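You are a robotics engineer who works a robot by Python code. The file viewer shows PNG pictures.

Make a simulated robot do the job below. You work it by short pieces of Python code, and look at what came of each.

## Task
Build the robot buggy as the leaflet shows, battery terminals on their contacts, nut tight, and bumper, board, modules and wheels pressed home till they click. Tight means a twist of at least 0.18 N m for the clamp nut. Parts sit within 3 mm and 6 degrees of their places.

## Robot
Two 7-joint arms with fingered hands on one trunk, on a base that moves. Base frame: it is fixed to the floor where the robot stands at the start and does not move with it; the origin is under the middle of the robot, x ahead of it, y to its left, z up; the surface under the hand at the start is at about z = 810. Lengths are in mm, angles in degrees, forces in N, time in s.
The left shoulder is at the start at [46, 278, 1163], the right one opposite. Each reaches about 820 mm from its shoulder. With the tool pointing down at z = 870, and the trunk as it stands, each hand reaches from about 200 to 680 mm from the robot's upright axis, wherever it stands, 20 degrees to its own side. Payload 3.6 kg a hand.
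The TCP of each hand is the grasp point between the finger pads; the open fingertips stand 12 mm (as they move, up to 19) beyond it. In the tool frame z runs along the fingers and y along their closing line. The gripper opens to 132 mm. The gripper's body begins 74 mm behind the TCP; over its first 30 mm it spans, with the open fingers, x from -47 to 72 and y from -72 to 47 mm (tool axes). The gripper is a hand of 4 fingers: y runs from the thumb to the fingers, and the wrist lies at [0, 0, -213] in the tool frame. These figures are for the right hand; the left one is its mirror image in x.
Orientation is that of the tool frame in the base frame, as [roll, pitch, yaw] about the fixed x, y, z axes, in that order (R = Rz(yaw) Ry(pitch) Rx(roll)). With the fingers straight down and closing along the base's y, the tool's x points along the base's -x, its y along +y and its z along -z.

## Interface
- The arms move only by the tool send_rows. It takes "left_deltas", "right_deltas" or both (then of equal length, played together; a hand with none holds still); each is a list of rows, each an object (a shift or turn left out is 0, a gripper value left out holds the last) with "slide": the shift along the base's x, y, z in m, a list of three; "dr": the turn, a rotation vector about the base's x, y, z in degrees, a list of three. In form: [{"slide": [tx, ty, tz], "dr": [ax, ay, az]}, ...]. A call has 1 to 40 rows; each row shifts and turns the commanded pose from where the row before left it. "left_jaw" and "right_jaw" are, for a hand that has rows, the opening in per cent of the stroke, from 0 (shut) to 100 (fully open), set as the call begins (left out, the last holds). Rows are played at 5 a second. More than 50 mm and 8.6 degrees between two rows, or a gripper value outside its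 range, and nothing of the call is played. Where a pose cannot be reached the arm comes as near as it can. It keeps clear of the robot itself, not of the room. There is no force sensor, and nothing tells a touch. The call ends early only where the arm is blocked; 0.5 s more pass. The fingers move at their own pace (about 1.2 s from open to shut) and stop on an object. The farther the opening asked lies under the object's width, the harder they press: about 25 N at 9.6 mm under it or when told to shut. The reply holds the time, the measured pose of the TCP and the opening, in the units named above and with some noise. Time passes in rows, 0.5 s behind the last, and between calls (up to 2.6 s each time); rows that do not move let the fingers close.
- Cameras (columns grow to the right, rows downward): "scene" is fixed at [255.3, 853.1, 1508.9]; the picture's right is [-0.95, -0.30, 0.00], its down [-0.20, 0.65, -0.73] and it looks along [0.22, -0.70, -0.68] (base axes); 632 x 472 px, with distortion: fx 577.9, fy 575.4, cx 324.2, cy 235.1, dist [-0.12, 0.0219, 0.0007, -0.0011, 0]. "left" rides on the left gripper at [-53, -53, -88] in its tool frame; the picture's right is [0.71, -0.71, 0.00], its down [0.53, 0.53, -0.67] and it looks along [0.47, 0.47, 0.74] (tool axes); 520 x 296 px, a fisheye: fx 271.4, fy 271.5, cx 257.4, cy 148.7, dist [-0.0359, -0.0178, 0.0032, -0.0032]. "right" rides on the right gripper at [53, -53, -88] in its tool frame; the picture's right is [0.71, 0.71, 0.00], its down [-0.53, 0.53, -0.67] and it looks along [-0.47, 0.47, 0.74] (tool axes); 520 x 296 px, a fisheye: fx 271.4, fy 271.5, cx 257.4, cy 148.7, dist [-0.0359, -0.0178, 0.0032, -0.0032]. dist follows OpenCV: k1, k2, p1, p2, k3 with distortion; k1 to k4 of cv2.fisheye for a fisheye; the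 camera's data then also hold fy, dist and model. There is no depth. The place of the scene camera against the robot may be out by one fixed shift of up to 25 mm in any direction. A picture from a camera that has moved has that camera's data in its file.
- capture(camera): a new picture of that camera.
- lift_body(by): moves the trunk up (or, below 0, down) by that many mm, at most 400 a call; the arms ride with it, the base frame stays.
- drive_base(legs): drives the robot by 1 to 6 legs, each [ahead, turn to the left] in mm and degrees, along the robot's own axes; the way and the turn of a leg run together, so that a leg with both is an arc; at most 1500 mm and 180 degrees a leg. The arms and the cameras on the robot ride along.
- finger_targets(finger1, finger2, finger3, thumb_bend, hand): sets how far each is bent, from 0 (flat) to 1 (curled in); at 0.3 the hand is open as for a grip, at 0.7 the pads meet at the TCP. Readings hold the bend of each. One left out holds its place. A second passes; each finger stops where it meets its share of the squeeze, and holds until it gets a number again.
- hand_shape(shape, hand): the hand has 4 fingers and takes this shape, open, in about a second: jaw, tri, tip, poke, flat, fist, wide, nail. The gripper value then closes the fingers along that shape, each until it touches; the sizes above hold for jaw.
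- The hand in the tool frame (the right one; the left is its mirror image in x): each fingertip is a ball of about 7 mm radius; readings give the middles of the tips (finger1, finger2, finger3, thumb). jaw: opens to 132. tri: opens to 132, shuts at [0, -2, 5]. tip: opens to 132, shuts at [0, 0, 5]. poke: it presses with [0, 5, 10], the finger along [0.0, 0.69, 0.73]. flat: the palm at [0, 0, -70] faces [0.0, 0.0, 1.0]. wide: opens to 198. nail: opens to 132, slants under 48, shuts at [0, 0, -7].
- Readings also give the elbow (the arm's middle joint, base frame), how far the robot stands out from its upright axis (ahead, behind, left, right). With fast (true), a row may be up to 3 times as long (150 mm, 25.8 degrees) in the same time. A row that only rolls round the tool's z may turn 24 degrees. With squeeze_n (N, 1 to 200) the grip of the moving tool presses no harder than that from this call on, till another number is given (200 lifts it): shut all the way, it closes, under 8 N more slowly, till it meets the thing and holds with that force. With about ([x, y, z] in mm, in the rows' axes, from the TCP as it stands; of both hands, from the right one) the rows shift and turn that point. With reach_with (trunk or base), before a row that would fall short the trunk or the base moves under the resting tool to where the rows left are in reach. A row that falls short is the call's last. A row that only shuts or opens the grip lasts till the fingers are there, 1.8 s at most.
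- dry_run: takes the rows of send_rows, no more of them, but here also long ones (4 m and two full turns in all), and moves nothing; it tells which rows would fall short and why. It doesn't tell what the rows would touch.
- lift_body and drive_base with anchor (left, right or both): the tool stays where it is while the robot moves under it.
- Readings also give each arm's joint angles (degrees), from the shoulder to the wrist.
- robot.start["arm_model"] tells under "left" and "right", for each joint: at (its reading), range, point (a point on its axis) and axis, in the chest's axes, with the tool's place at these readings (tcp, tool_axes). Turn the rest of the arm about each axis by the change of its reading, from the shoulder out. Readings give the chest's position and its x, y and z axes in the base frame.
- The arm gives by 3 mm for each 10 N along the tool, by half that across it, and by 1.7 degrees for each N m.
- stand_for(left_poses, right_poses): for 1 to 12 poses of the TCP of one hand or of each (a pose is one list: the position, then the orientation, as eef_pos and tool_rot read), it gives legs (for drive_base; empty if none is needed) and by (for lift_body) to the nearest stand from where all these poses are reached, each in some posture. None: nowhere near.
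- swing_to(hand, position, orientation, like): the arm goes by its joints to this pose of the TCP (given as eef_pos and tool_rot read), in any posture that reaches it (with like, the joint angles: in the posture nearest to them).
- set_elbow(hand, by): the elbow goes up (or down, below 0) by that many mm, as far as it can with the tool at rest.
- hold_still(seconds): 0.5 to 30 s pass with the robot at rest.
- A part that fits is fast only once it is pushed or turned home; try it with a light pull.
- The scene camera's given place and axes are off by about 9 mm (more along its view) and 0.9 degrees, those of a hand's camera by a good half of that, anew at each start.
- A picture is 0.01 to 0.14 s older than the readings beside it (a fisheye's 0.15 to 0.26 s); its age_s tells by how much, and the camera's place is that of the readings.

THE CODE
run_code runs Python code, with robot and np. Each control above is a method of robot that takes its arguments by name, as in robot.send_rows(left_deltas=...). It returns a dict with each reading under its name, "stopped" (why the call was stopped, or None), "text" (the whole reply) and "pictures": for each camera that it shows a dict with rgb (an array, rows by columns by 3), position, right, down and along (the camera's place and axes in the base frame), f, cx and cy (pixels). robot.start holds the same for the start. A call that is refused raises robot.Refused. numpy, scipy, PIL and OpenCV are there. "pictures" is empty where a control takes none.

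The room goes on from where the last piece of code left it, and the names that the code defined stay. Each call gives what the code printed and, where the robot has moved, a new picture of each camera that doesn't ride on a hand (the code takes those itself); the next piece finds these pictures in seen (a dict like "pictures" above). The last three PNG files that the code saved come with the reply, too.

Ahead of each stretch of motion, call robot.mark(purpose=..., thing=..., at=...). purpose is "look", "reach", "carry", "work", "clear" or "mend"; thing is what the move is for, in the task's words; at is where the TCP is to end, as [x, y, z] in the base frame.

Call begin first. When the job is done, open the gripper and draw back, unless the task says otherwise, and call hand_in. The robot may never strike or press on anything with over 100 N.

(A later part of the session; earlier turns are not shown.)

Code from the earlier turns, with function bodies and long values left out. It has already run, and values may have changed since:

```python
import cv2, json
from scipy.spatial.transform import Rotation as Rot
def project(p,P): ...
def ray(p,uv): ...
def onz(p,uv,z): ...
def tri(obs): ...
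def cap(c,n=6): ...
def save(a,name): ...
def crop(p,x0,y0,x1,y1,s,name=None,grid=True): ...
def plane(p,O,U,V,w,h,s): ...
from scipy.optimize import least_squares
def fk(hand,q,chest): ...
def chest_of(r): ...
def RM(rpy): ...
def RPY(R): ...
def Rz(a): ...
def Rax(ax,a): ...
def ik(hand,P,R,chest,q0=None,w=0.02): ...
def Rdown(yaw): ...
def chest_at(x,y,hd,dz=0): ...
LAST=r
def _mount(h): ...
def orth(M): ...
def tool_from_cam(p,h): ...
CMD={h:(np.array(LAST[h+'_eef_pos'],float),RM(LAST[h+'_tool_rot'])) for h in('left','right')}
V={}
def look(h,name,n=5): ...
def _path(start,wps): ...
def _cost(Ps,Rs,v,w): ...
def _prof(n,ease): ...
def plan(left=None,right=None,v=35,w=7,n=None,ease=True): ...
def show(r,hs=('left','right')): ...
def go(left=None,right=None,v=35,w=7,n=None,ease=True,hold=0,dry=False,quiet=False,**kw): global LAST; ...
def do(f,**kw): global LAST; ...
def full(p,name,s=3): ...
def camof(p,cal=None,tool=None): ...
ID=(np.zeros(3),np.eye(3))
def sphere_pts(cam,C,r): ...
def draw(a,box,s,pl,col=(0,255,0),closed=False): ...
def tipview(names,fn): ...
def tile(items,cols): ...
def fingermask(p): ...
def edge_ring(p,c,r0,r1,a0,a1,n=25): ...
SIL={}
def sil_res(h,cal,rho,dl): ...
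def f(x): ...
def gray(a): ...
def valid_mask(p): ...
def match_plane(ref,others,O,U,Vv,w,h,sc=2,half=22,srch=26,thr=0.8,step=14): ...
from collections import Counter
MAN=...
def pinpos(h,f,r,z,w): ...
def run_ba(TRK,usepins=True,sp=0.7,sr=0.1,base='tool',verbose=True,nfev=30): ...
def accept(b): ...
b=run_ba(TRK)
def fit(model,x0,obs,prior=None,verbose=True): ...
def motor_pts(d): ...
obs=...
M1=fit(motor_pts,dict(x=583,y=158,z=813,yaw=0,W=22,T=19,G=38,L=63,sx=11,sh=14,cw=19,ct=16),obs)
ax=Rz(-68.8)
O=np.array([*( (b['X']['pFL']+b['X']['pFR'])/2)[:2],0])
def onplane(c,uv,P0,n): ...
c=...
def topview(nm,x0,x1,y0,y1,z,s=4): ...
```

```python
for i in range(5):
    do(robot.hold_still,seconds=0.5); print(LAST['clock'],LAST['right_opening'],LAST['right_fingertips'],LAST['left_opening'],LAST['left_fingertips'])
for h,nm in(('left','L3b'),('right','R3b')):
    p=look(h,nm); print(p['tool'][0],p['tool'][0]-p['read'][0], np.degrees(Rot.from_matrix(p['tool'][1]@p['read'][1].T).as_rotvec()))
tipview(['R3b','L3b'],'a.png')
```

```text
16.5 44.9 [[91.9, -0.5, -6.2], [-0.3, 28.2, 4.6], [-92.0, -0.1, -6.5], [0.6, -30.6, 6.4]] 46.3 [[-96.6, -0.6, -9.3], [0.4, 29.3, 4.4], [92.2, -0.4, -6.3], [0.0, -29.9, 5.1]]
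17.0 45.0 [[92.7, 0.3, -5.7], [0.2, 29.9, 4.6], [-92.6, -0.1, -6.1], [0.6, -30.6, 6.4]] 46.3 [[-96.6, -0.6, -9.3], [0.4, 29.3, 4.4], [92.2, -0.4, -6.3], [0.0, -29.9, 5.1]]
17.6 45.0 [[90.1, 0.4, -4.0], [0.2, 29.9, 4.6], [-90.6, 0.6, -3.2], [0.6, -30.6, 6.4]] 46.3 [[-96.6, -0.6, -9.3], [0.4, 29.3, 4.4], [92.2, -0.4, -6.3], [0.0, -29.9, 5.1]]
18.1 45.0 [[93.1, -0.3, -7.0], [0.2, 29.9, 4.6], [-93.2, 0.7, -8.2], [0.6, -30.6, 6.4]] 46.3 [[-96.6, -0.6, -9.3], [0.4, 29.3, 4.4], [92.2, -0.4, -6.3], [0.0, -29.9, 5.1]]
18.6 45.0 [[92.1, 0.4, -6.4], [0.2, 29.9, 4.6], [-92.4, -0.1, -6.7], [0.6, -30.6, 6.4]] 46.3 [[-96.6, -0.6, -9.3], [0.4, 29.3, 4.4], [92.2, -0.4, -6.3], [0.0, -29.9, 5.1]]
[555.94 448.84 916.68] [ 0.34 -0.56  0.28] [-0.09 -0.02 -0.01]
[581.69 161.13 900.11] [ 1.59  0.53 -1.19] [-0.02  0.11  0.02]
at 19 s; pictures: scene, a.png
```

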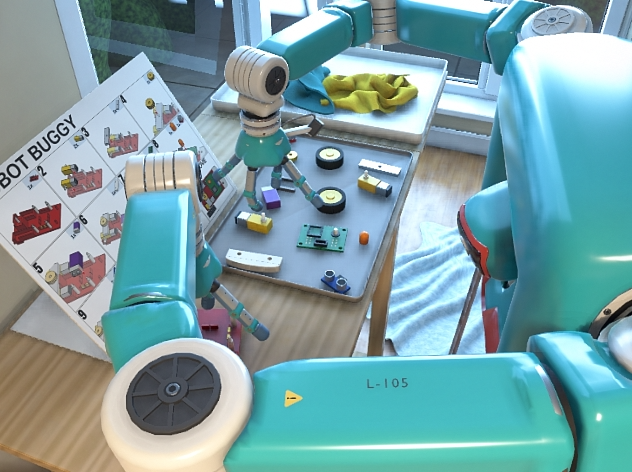

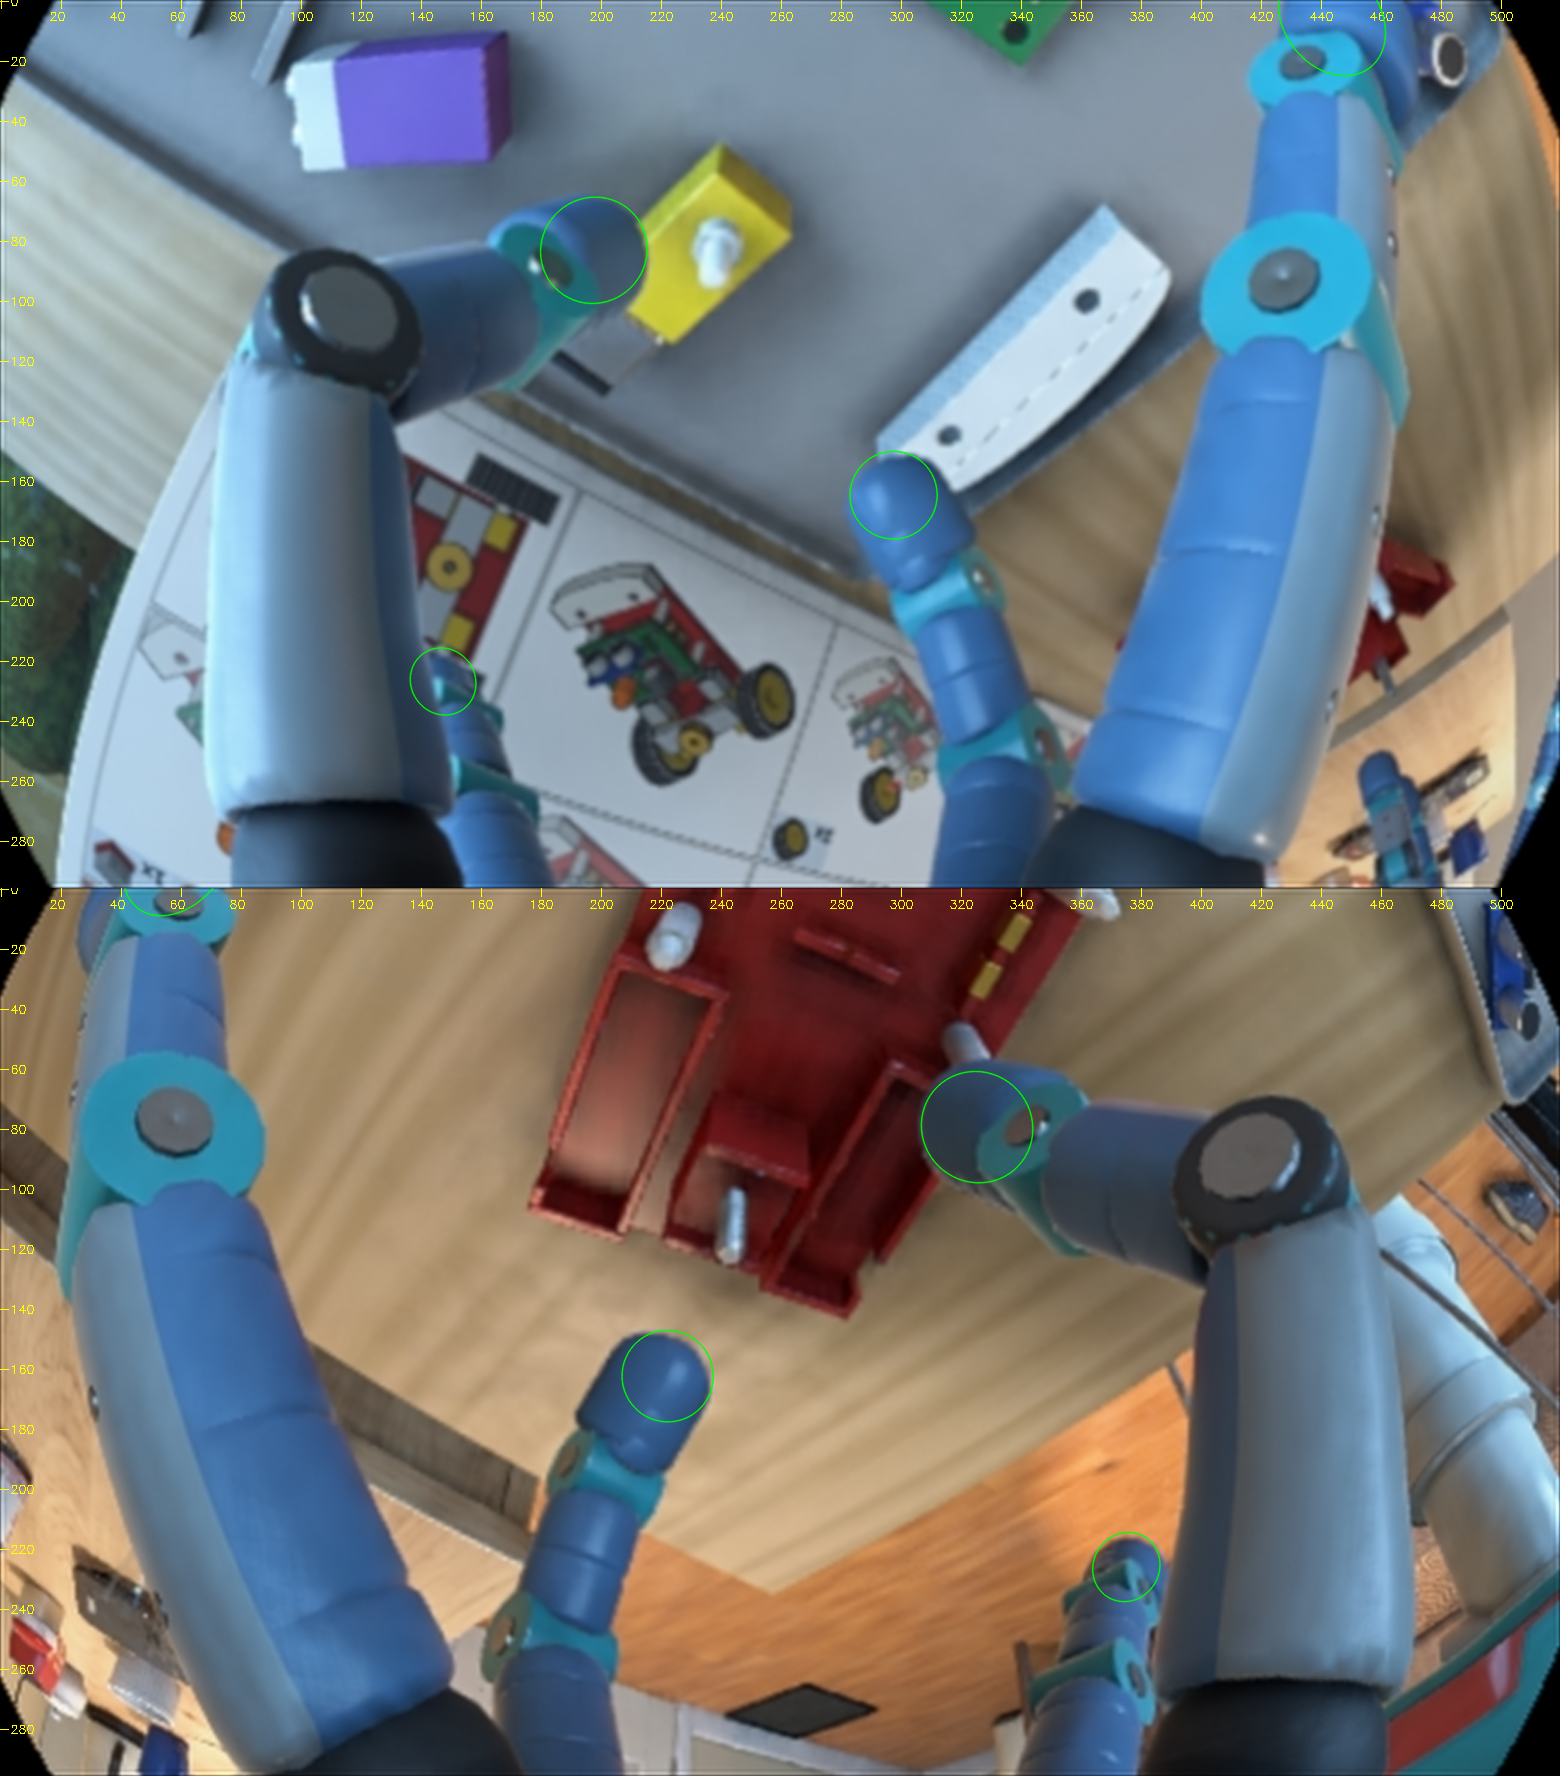

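```python
def toolnow(h):
    return tool_from_cam(robot.capture(camera=h)['pictures'][h],h)
OFF={}
def sync(h):
    P,R=toolnow(h); OFF[h]=P-CMD[h][0]; return P,R
def W(h,P,R): return (np.array(P,float)-OFF[h],R)
def at(P): return [round(float(x)) for x in P]
for h in('left','right'): sync(h); print(h,OFF[h])
def tf(T,p): return T[0]+np.asarray(p,float)@T[1].T
def mul(A,B): return (A[0]+A[1]@B[0],A[1]@B[1])
def inv(A): return (-A[1].T@A[0],A[1].T)
TM1=(np.array([M1['x'],M1['y'],M1['z']]),Rz(M1['yaw']))
RA=Rax([0,1,0],-3)@Rdown(0)   # in the motor's frame
GA=(np.array([10,0,13.3])-RA@[0,0,5],RA)
T=mul(TM1,GA); print(T[0],RPY(T[1]),tf(T,[[92,0,-6],[-92,0,-6]]))
robot.mark(purpose='reach',thing='motor',at=at(T[0]))
go(right=[W('right',T[0]+[-3,0,30],T[1]),W('right',*T)],v=18)
p=look('right','R4'); print(p['tool'][0]-T[0]); print(LAST['right_fingertips'])
full(p,'a.png')
```

```text
left [ 0.94 -1.16  1.68]
right [1.69 1.13 0.11]
[592.76 158.69 831.72] [180.     3.   175.29] [[500.88 166.26 832.89]
 [684.01 151.18 842.52]]
right: pos [590.4 158.1 832.7] err [-0.67  0.53  1.09] rot err [0.02 0.3  0.01] open 45.0 bend [0.09, 0.56, 0.11, 0.57] q [65.2, 51.1, -71.3, 100.4, 74.5, -80.8, -13.9]
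[-3.44  0.24  0.05]
[[92.1, 0.4, -6.4], [0.2, 29.9, 4.6], [-89.4, 0.1, -4.2], [0.6, -30.6, 6.4]]
at 20 s; pictures: scene, a.png
```

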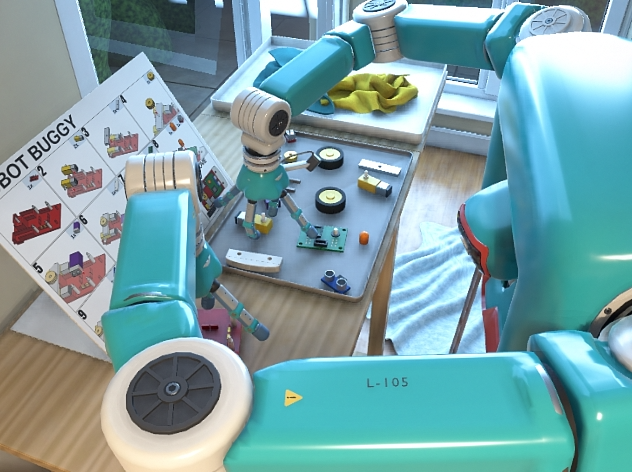

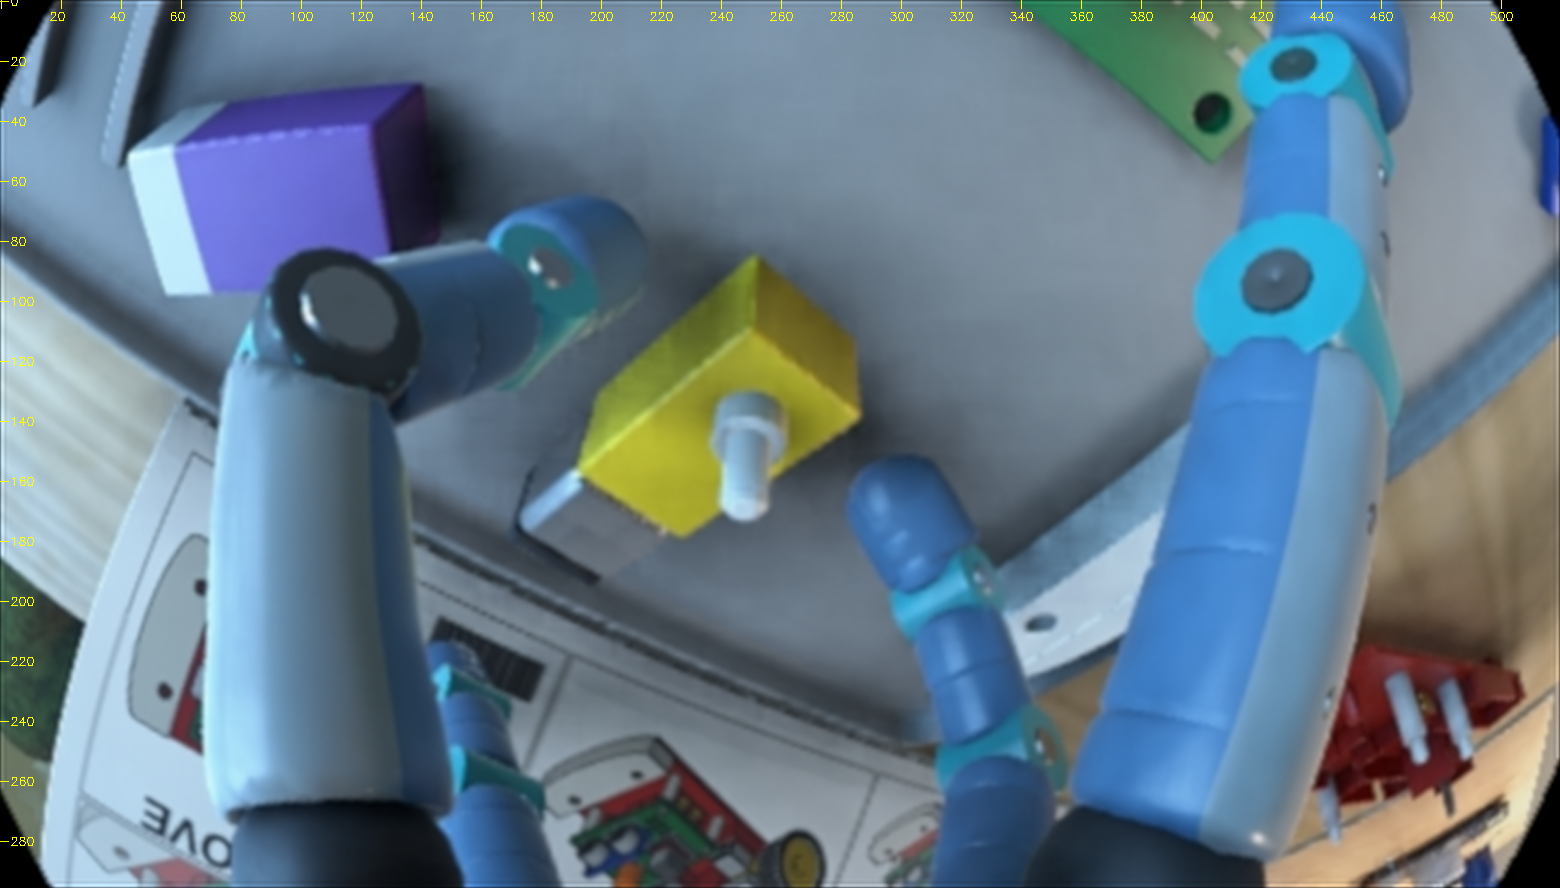

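```python
def box_edges(lo,hi):
    c=np.array([[x,y,z] for x in(lo[0],hi[0]) for y in(lo[1],hi[1]) for z in(lo[2],hi[2])],float)
    return [np.linspace(c[i],c[j],6) for i in range(8) for j in range(i+1,8) if bin(i^j).count('1')==1]
def circ(c,r,ax=2,n=33):
    t=np.linspace(0,2*np.pi,n); o=np.zeros((n,3)); o[:,(ax+1)%3]=r*np.cos(t); o[:,(ax+2)%3]=r*np.sin(t); return o+np.array(c,float)
MOTOR=box_edges((0,-11,0),(38,11,20))+box_edges((38,-9.3,1.5),(62.5,9.3,18.5))+[circ((11,0,34.3),2.7),circ((11,0,24),4.3)]
def overlay(nm,box,s,items,fn=None,tool=None,gain=1):
    p=V[nm]; q=dict(p); q['rgb']=p['rgb']*gain if gain>0 else 255*(p['rgb']/255.)**(-gain)
    a=crop(q,*box,s); c=camof(p,tool=tool)
    for k,(T,pls) in enumerate(items):
        for pl in pls: draw(a,box,s,project(c,tf(T,pl)),[(0,255,0),(255,0,255),(0,255,255),(255,128,0)][k%4])
    if fn: save(a,fn)
    return a
save(np.hstack([overlay('R4',(160,70,310,210),6,[(TM1,MOTOR)]),overlay('R4',(160,70,310,210),6,[(TM1,MOTOR)],tool=V['R4']['read'])]),'a.png')
LO2=np.array([680.76-0.01624*(500-280)+0.5715*(1090-812),500,1090]); LU2=np.array([0.01624,-1,0]); LU2/=np.linalg.norm(LU2); LV2=np.array([-0.5715,0,-1]); LV2/=np.linalg.norm(LV2)
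TL=match_plane('S0',['R0','R1','R2','R3b','R4'],LO2,LU2,LV2,460,345,srch=12,thr=0.8,step=10)
print(len(TL),Counter(k for X,o in TL for k in o))
MAN['m1shaft']['R4']=(247.6,165.6); MAN['bh2']['R4']=(346.6,206.8); MAN['bdhole']['R4']=(403.3,37.3)
MAN['m1a']=dict(R3=(238.4,57.4),R4=(249.3,108.3),S0=(271.2,217.8)); MAN['m1b']=dict(R3=(263.8,78.5),R4=(287,137.8),S0=(265.9,224.9)); MAN['m1c']=dict(R3=(240.5,46.6),R4=(251.8,84.3))
def mk(): return [(o,0.25,'leaf') for X,o in TL]+[(o,0.7,k) for k,o in MAN.items()]
b=run_ba(mk(),sp=1.5,sr=0.15)
for k,t in b['tool'].items():
    if 'read' in V[k]: print(k,'ba-cam',t[0]-V[k]['tool'][0],'ba-read',t[0]-V[k]['read'][0])
```

```text
203 Counter({'S0': 203, 'R2': 125, 'R1': 123, 'R0': 90, 'R3b': 35, 'R4': 7})
right [-1.25  4.65  2.46 -0.05 -0.23  0.04] +- [0.7  0.59 1.93 0.15 0.16 0.11]
left [ 3.86  9.4   4.74  0.17 -0.11  0.22] +- [0.7  0.6  1.93 0.2  0.19 0.12]
scene [ -2.45 -12.77 -22.67  -0.43   0.09   1.22] +- [2.4  2.71 2.99 0.15 0.19 0.13]
leaf [680.63  -0.02   0.57] pins [ 67.75 -14.62   6.85  57.84 -40.03   6.88   7.23  72.8    3.14] pin rms 0.3585706074171139
L0 1 med 0.10 [ 0.1   0.28  0.18  0.02 -0.   -0.01]
L2 1 med 0.10 [ 0.35 -0.11 -0.29 -0.01 -0.02 -0.  ]
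L3 11 med 0.11 [-0.45  1.35  1.08  0.04  0.04  0.07]
R0 96 med 0.05 [-0.73 -0.19  1.13 -0.04 -0.   -0.01]
R1 134 med 0.02 [ 0.59 -1.64 -0.67  0.02  0.01 -0.06]
R2 135 med 0.03 [-0.46  0.37 -1.06 -0.   -0.03  0.  ]
R3 7 med 0.13 [-0.81  0.12 -0.49  0.02  0.   -0.03]
R3b 35 med 0.03 [-0.71  0.1  -0.48  0.03 -0.02 -0.05]
R4 13 med 0.07 [ 2.14 -0.15  0.84 -0.05  0.04  0.08]
S0 223 med 0.04 
L2 ba-cam [ 0.35 -0.11 -0.29] ba-read [ 1.27 -1.74 -0.43]
L3 ba-cam [-0.45  1.35  1.08] ba-read [-0.12  0.83  1.39]
R2 ba-cam [-0.46  0.37 -1.06] ba-read [ 0.1   2.43 -3.02]
R3 ba-cam [-0.81  0.12 -0.49] ba-read [ 0.66  0.74 -1.7 ]
R3b ba-cam [-0.71  0.1  -0.48] ba-read [ 0.87  0.63 -1.67]
R4 ba-cam [ 2.14 -0.15  0.84] ba-read [ 1.06  0.68 -0.1 ]
at 20 s; pictures: a.png
```

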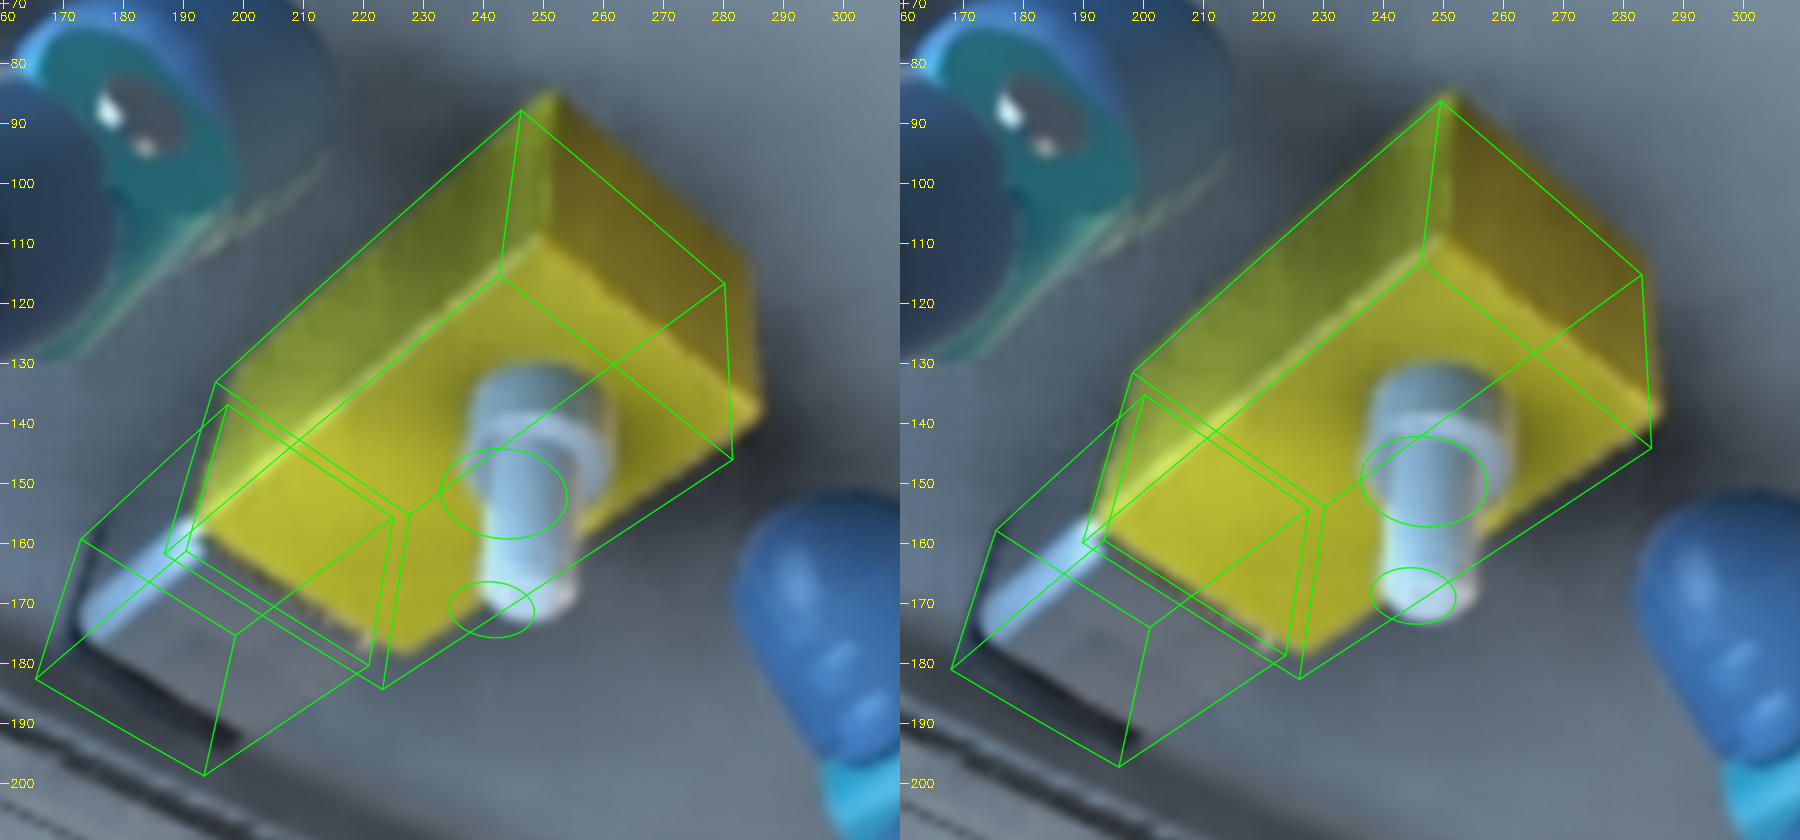

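```python
OFF={'right':np.array([0.6,1.2,0.0]),'left':np.array([0.3,-0.3,1.3])}
for k,cm in dict(R2=(550,250,1000),R3=(580,160,900),R3b=(580,160,900),R4=CMD['right'][0],L2=(540,560,1040),L3=(555,450,915),L3b=(555,450,915)).items():
    p=V[k]; p['camtool']=p['tool']; p['cmd']=np.array(cm,float); p['tool']=(0.75*(p['cmd']+OFF[p['hand']])+0.25*p['camtool'][0],p['camtool'][1])
def look(h,name,n=5,contact=False):
    p=cap(h,n); p['hand']=h
    if h!='scene':
        p['camtool']=tool_from_cam(p,h); p['read']=(np.array(LAST[h+'_eef_pos']),RM(LAST[h+'_tool_rot'])); p['tips']=np.array(LAST[h+'_fingertips']); p['cmd']=CMD[h][0].copy(); p['cmdR']=CMD[h][1].copy()
        p['tool']=((p['camtool'][0]+p['read'][0])/2 if contact else 0.75*(p['cmd']+OFF[h])+0.25*p['camtool'][0],p['camtool'][1])
    V[name]=p; return p
b=run_ba(mk(),sp=0.7,sr=0.07); accept(b)
obs+= [('R4','rt-',(249.3,108.3)),('R4','rt+',(287,137.8)),('R4','rb-',(251.8,84.3)),('R4','ft+',(227,179)),('R4','ft-',(191.5,155.5)),('R4','sh',(247.6,168)),('R4','et+',(198.5,195)),('R4','rb+',(284.5,112.5))]
M1=fit(motor_pts,M1,obs)
robot.mark(purpose='reach',thing='motor',at=at(CMD['right'][0]))
go(right=[CMD['right']],n=1,hold=3,right_jaw=0,squeeze_n=15); print(LAST['right_fingertips'],LAST['clock'])
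p=look('right','R5'); full(p,'a.png')
```

```text
right [-1.13  4.58  2.33 -0.02 -0.25  0.03] +- [0.54 0.44 1.83 0.1  0.12 0.09]
left [ 3.79  9.22  4.66  0.1  -0.11  0.22] +- [0.58 0.49 1.84 0.18 0.18 0.12]
scene [ -2.89 -12.04 -22.58  -0.46   0.1    1.24] +- [1.82 1.71 2.41 0.1  0.14 0.1 ]
leaf [680.75  -0.02   0.57] pins [ 67.87 -14.64   6.88  57.96 -40.08   6.92   7.26  72.9    3.15] pin rms 0.3623914587291448
L0 1 med 0.13 [-0.03  0.08  0.07  0.01  0.    0.  ]
L2 1 med 0.20 [ 0.14 -0.06 -0.12 -0.   -0.01 -0.  ]
L3 11 med 0.10 [-0.14  0.7   0.49  0.02  0.01  0.01]
R0 96 med 0.05 [-0.56 -0.23  0.78 -0.01 -0.02  0.02]
R1 134 med 0.03 [ 0.44 -1.22 -0.78  0.    0.02 -0.05]
R2 135 med 0.03 [-0.32  0.49 -0.33 -0.   -0.01  0.02]
R3 7 med 0.14 [-0.1  -0.05 -0.35  0.   -0.   -0.01]
R3b 35 med 0.03 [ 0.14  0.13 -0.4   0.01  0.   -0.03]
R4 13 med 0.06 [ 0.44  0.18  0.7  -0.02  0.    0.04]
S0 223 med 0.04 
x=582.25±0.20 y=159.86±0.17 z=813.48±0.49 yaw=-4.61±0.26 W=21.48±0.22 T=18.35±0.44 G=38.09±0.29 L=62.21±0.52 sx=10.84±0.33 sh=16.40±0.46 cw=19.12±0.58 ct=16.59±1.09
res [('R3', 'rt-', [0.2, -0.3]), ('R3', 'rt+', [-0.3, 0.4]), ('R3', 'ft+', [0.2, -0.9]), ('R3', 'ft-', [0.4, -0.0]), ('R3', 'rb-', [-0.1, 0.4]), ('R3', 'rb+', [-0.0, -0.4]), ('R3', 'fb-', [-1.4, 2.6]), ('R3', 'sh', [0.5, 0.5]), ('R3', 'et-', [-0.1, -0.2]), ('R3', 'et+', [0.7, -0.0]), ('S0', 'rt+', [0.0, 1.0]), ('S0', 'rt-', [0.5, 0.6]), ('S0', 'ft+', [0.1, -0.5]), ('S0', 'ft-', [0.0, -0.3]), ('S0', 'rb+', [0.2, -0.0]), ('S0', 'et+', [-0.1, -0.1]), ('S0', 'eb+', [0.2, 0.1]), ('S0', 'sh', [-0.2, -0.1]), ('R0', 'sh', [0.6, 1.2]), ('R4', 'rt-', [-0.1, -0.2]), ('R4', 'rt+', [-0.4, 1.0]), ('R4', 'rb-', [-0.1, -0.6]), ('R4', 'ft+', [0.2, -0.3]), ('R4', 'ft-', [0.3, 0.6]), ('R4', 'sh', [-0.2, -0.4]), ('R4', 'et+', [-0.8, 0.0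]), ('R4', 'rb+', [0.3, -0.1])]
right: pos [590.4 157.9 832.8] err [-0.67  0.33  1.19] rot err [-0.07  0.31  0.  ] open 18.0 bend [0.19, 0.64, 0.18, 0.66] q [65.2, 51.2, -71.3, 100.4, 74.5, -80.8, -13.9]
[[83.2, 0.1, -0.8], [0.6, 17.1, 4.1], [-85.1, 0.1, 0.4], [-0.1, -12.3, 4.9]] 22.4
at 22 s; pictures: scene, a.png
```

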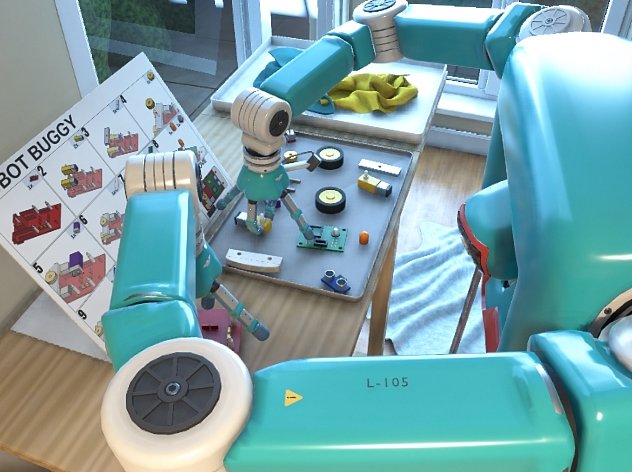

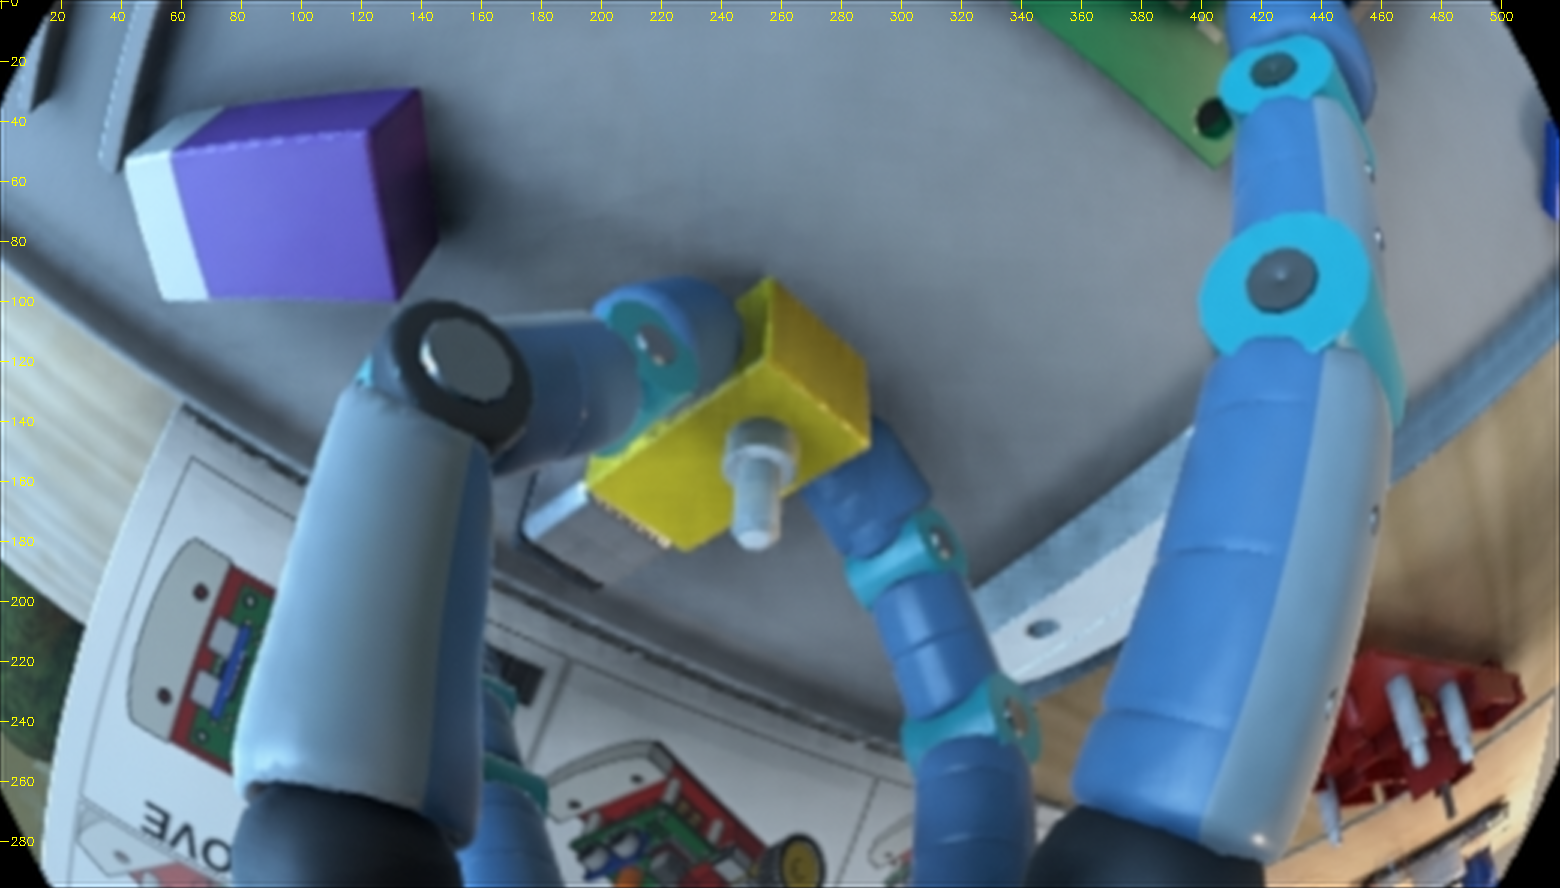

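```python
robot.mark(purpose='carry',thing='motor',at=[495,350,920])
P,R=CMD['right']
go(right=[(P+[-2,0,15],R),(P+[-15,15,60],R)],v=15); print(LAST['right_fingertips'],LAST['clock'])
p=look('right','R6'); full(p,'a.png'); crop(p,160,70,310,210,8,'b.png');
```

```text
right: pos [576.9 173.3 892.7] err [0.83 0.73 1.09] rot err [0.02 0.3  0.01] open 18.4 bend [0.27, 0.64, 0.27, 0.66] q [70.1, 52.5, -67.8, 106.0, 79.6, -87.1, -9.4]
[[76.2, 0.7, 4.2], [0.6, 17.1, 4.1], [-76.2, 0.0, 4.2], [-0.1, -12.3, 4.9]] 24.1
at 24 s; pictures: scene, a.png, b.png
```

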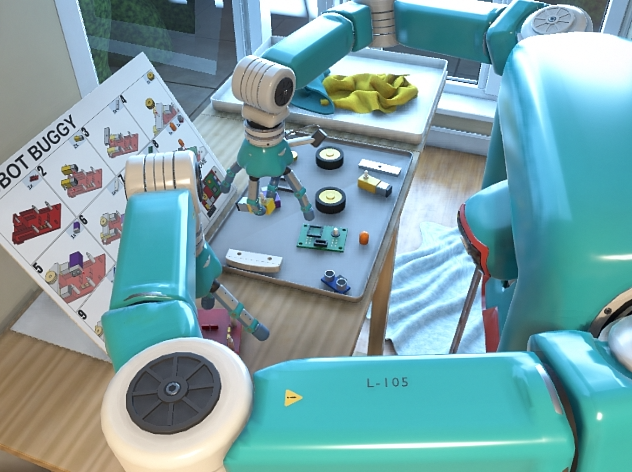

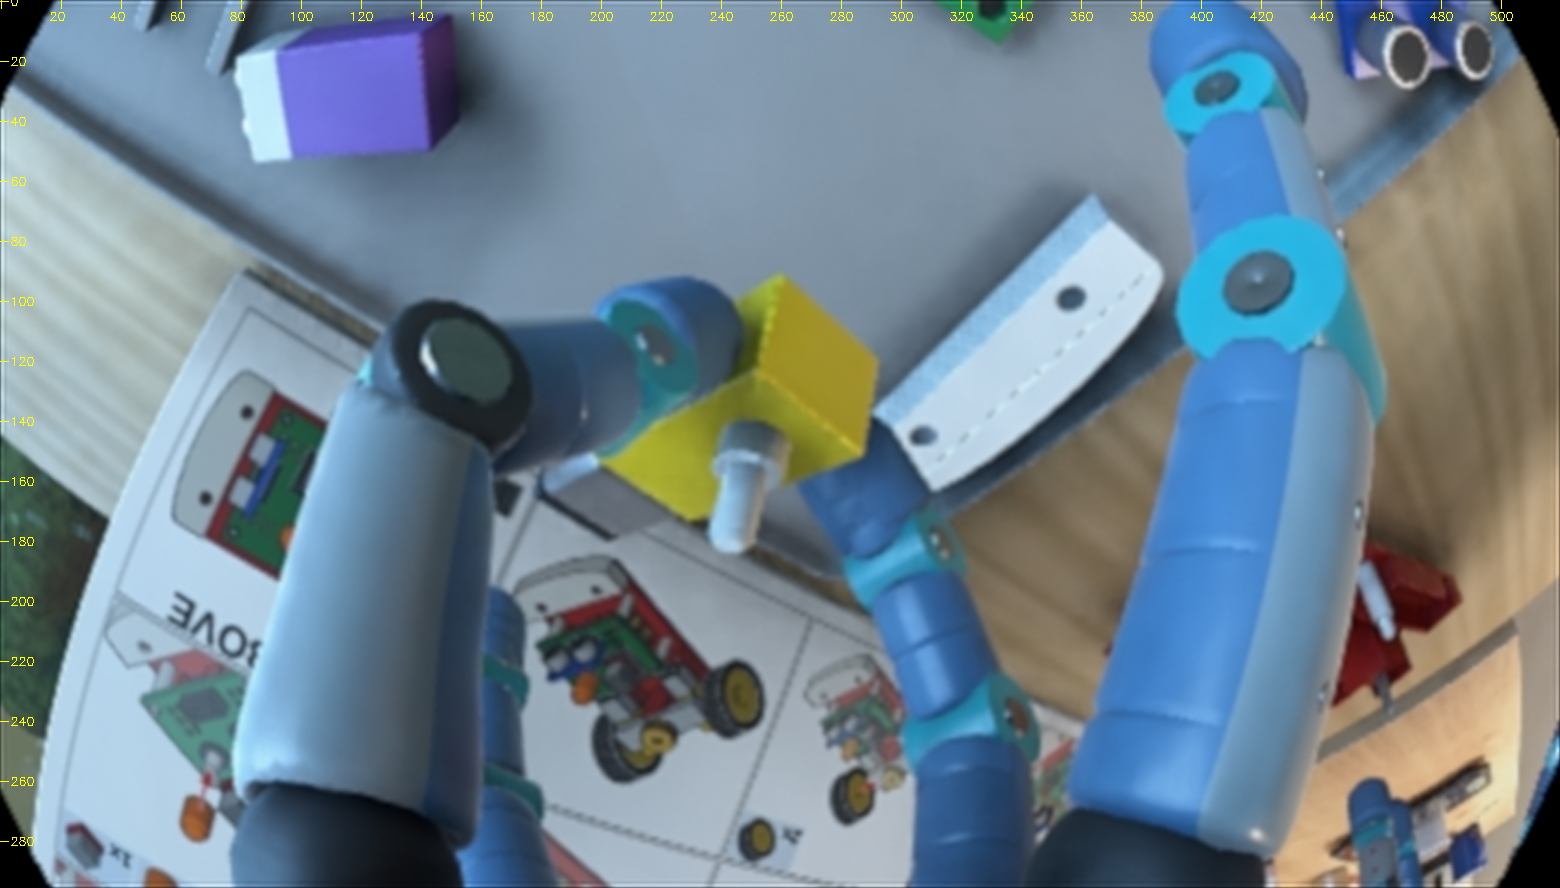

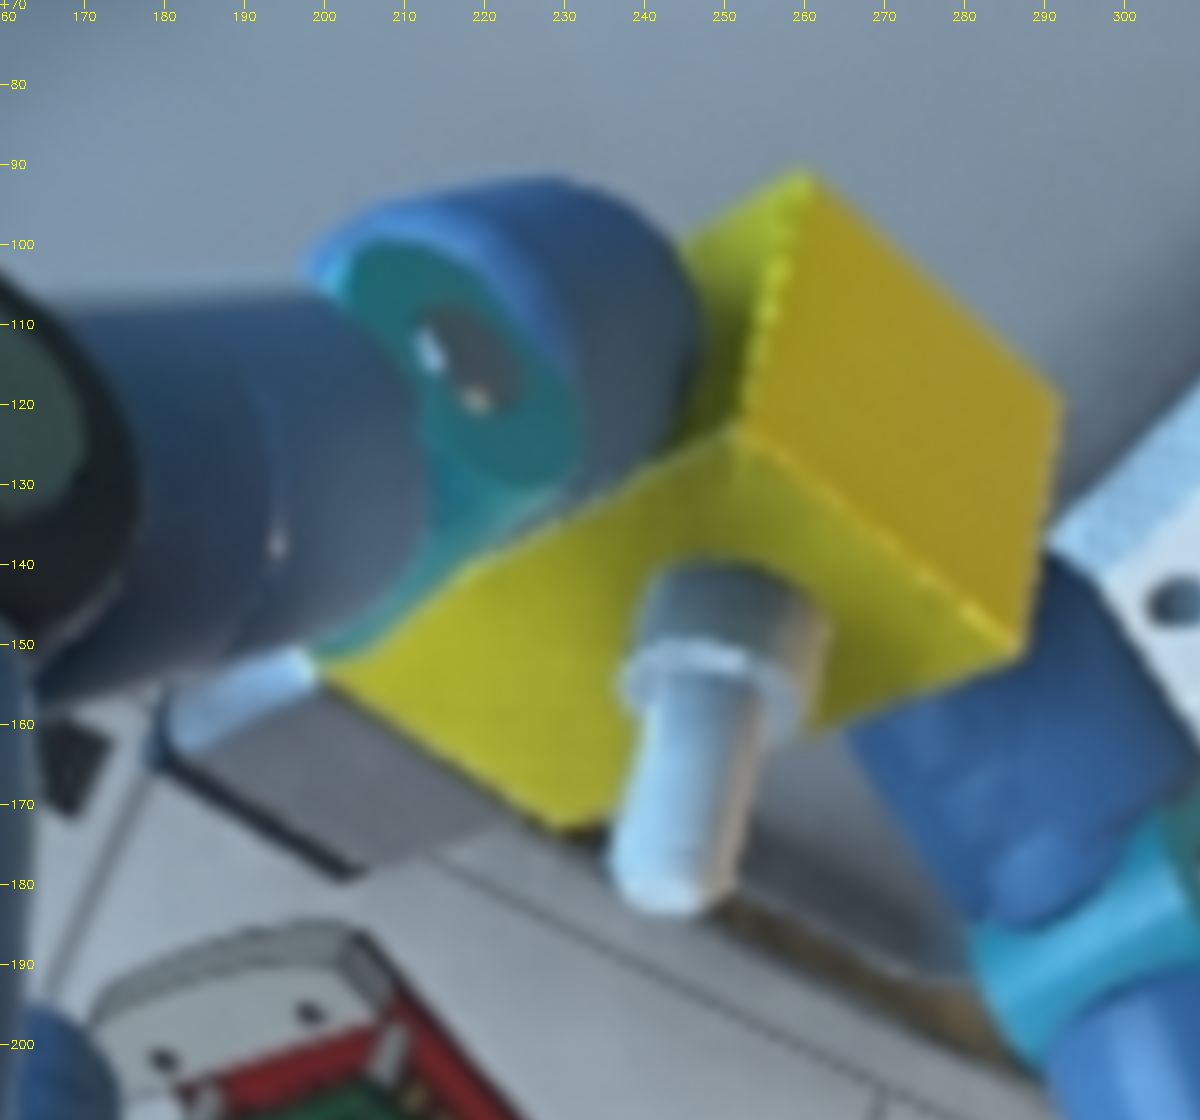

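```python
MP=dict(W=21.6,T=18.5,G=38,L=62.4,sx=10.9,sh=16.3,cw=19,ct=16.6,x=0,y=0,z=0,yaw=0)
MPTS=motor_pts(MP)
MOTOR=box_edges((0,-10.8,0),(38,10.8,18.5))+box_edges((38,-9.5,1),(62.4,9.5,17.5))+[circ((10.9,0,34.8),3),circ((10.9,0,23),4.5)]
def fitpose(pts,T0,obs,tool=None,ps=None,rs=None,verbose=True,extra=None):
    # obs: (view,key or point,uv[,sigma]); tool=ID fits in the hand's frame
    cams={k:camof(V[k],tool=tool) for k in {o[0] for o in obs}}
    def T(x): return (T0[0]+x[:3],Rot.from_rotvec(np.radians(x[3:])).as_matrix()@T0[1])
    def f(x):
        t=T(x); r=[(project(cams[o[0]],tf(t,pts[o[1]] if isinstance(o[1],str) else o[1]))-np.array(o[2]))/(o[3] if len(o)>3 else 0.7) for o in obs]
        r.append(x[:3]/(np.array(ps) if ps is not None else 50)); r.append(x[3:]/(np.array(rs) if rs is not None else 50))
        if extra: r.append(extra(t))
        return np.concatenate(r)
    s=least_squares(f,np.zeros(6),loss='soft_l1',f_scale=1.5)
    if verbose:
        print('d',s.x,'+-',np.sqrt(np.diag(np.linalg.pinv(s.jac.T@s.jac))))
        print('res',[(o[1] if isinstance(o[1],str) else i,np.round(s.fun[2*i:2*i+2]*(o[3] if len(o)>3 else 0.7),1).tolist()) for i,o in enumerate(obs)])
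    return T(s.x)
def px(box,s,X,Y): return (box[0]+X/s-0.5,box[1]+Y/s-0.5)
c_=lambda X,Y: px((160,70),8,X,Y)
HM=fitpose(MPTS,inv(GA),[('R6','rt-',c_(738,432)),('R6','rt+',c_(1024,657)),('R6','rb-',c_(808,165)),('R6','rb+',c_(1066,398)),('R6','ft+',c_(560,835)),('R6','ft-',c_(305,660)),('R6','sh',c_(670,880)),('R6','et+',c_(348,886)),('R6','et-',c_(145,752),1.5)],tool=ID)
print(HM, tf(inv(HM),[[0.6,17.1,4.1],[-0.1,-12.3,4.9]]))
overlay('R6',(160,70,310,210),7,[(HM,MOTOR)],'a.png',tool=ID)
CH=(np.array([588.9,361.45,824.4]),Rz(-68.8))
def chassis(d=None):
    L=box_edges((-157,-44.5,-3),(0,44.5,0))
    for s_ in(1,-1):
        L+=box_edges((-156.6,s_*19,0),(-87.1,s_*44.5,12)); L+=[np.array([[-154.3,s_*21.5,12],[-89.4,s_*21.5,12],[-89.4,s_*42,12],[-154.3,s_*42,12],[-154.3,s_*21.5,12]])]
        for x in(-32,-77.5): L+=[circ((x,s_*34,0),4.5),circ((x,s_*34,25),4.5),circ((x,s_*34,33),2)]
        L+=[circ((-9,s_*26,0),2.5),circ((-9,s_*26,9),2.5)]
    L+=box_edges((-143,-13,0),(-114,13,21))+[circ((-128.4,0,21),2.5),circ((-128.4,0,41.8),2.5)]
    return L
CHM=chassis()
save(np.hstack([overlay('L3b',(165,0,375,150),5,[(CH,CHM)]),overlay('S0',(155,295,255,415),6.25,[(CH,CHM)])]),'b.png')
overlay('R1',(185,0,335,120),9,[(CH,CHM)],'c.png');
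```

```text
d [ 1.    3.67 -2.84  1.54 13.62  1.46] +- [0.43 0.42 0.66 0.57 0.4  0.35]
res [('rt-', [-0.2, -0.6]), ('rt+', [0.2, 0.4]), ('rb-', [-0.1, 0.4]), ('rb+', [-0.2, 0.2]), ('ft+', [1.0, -0.6]), ('ft-', [-0.3, -0.3]), ('sh', [0.2, 0.1]), ('et+', [-0.0, 0.1]), ('et-', [-1.2, 0.6])]
(array([11.69,  3.67, 14.92]), array([[-0.96, -0.02, -0.29],
       [-0.03,  1.  ,  0.02],
       [ 0.29,  0.03, -0.96]])) [[  7.13  13.34  13.83]
 [  8.9  -16.    12.62]]
at 24 s; pictures: a.png, b.png, c.png
```

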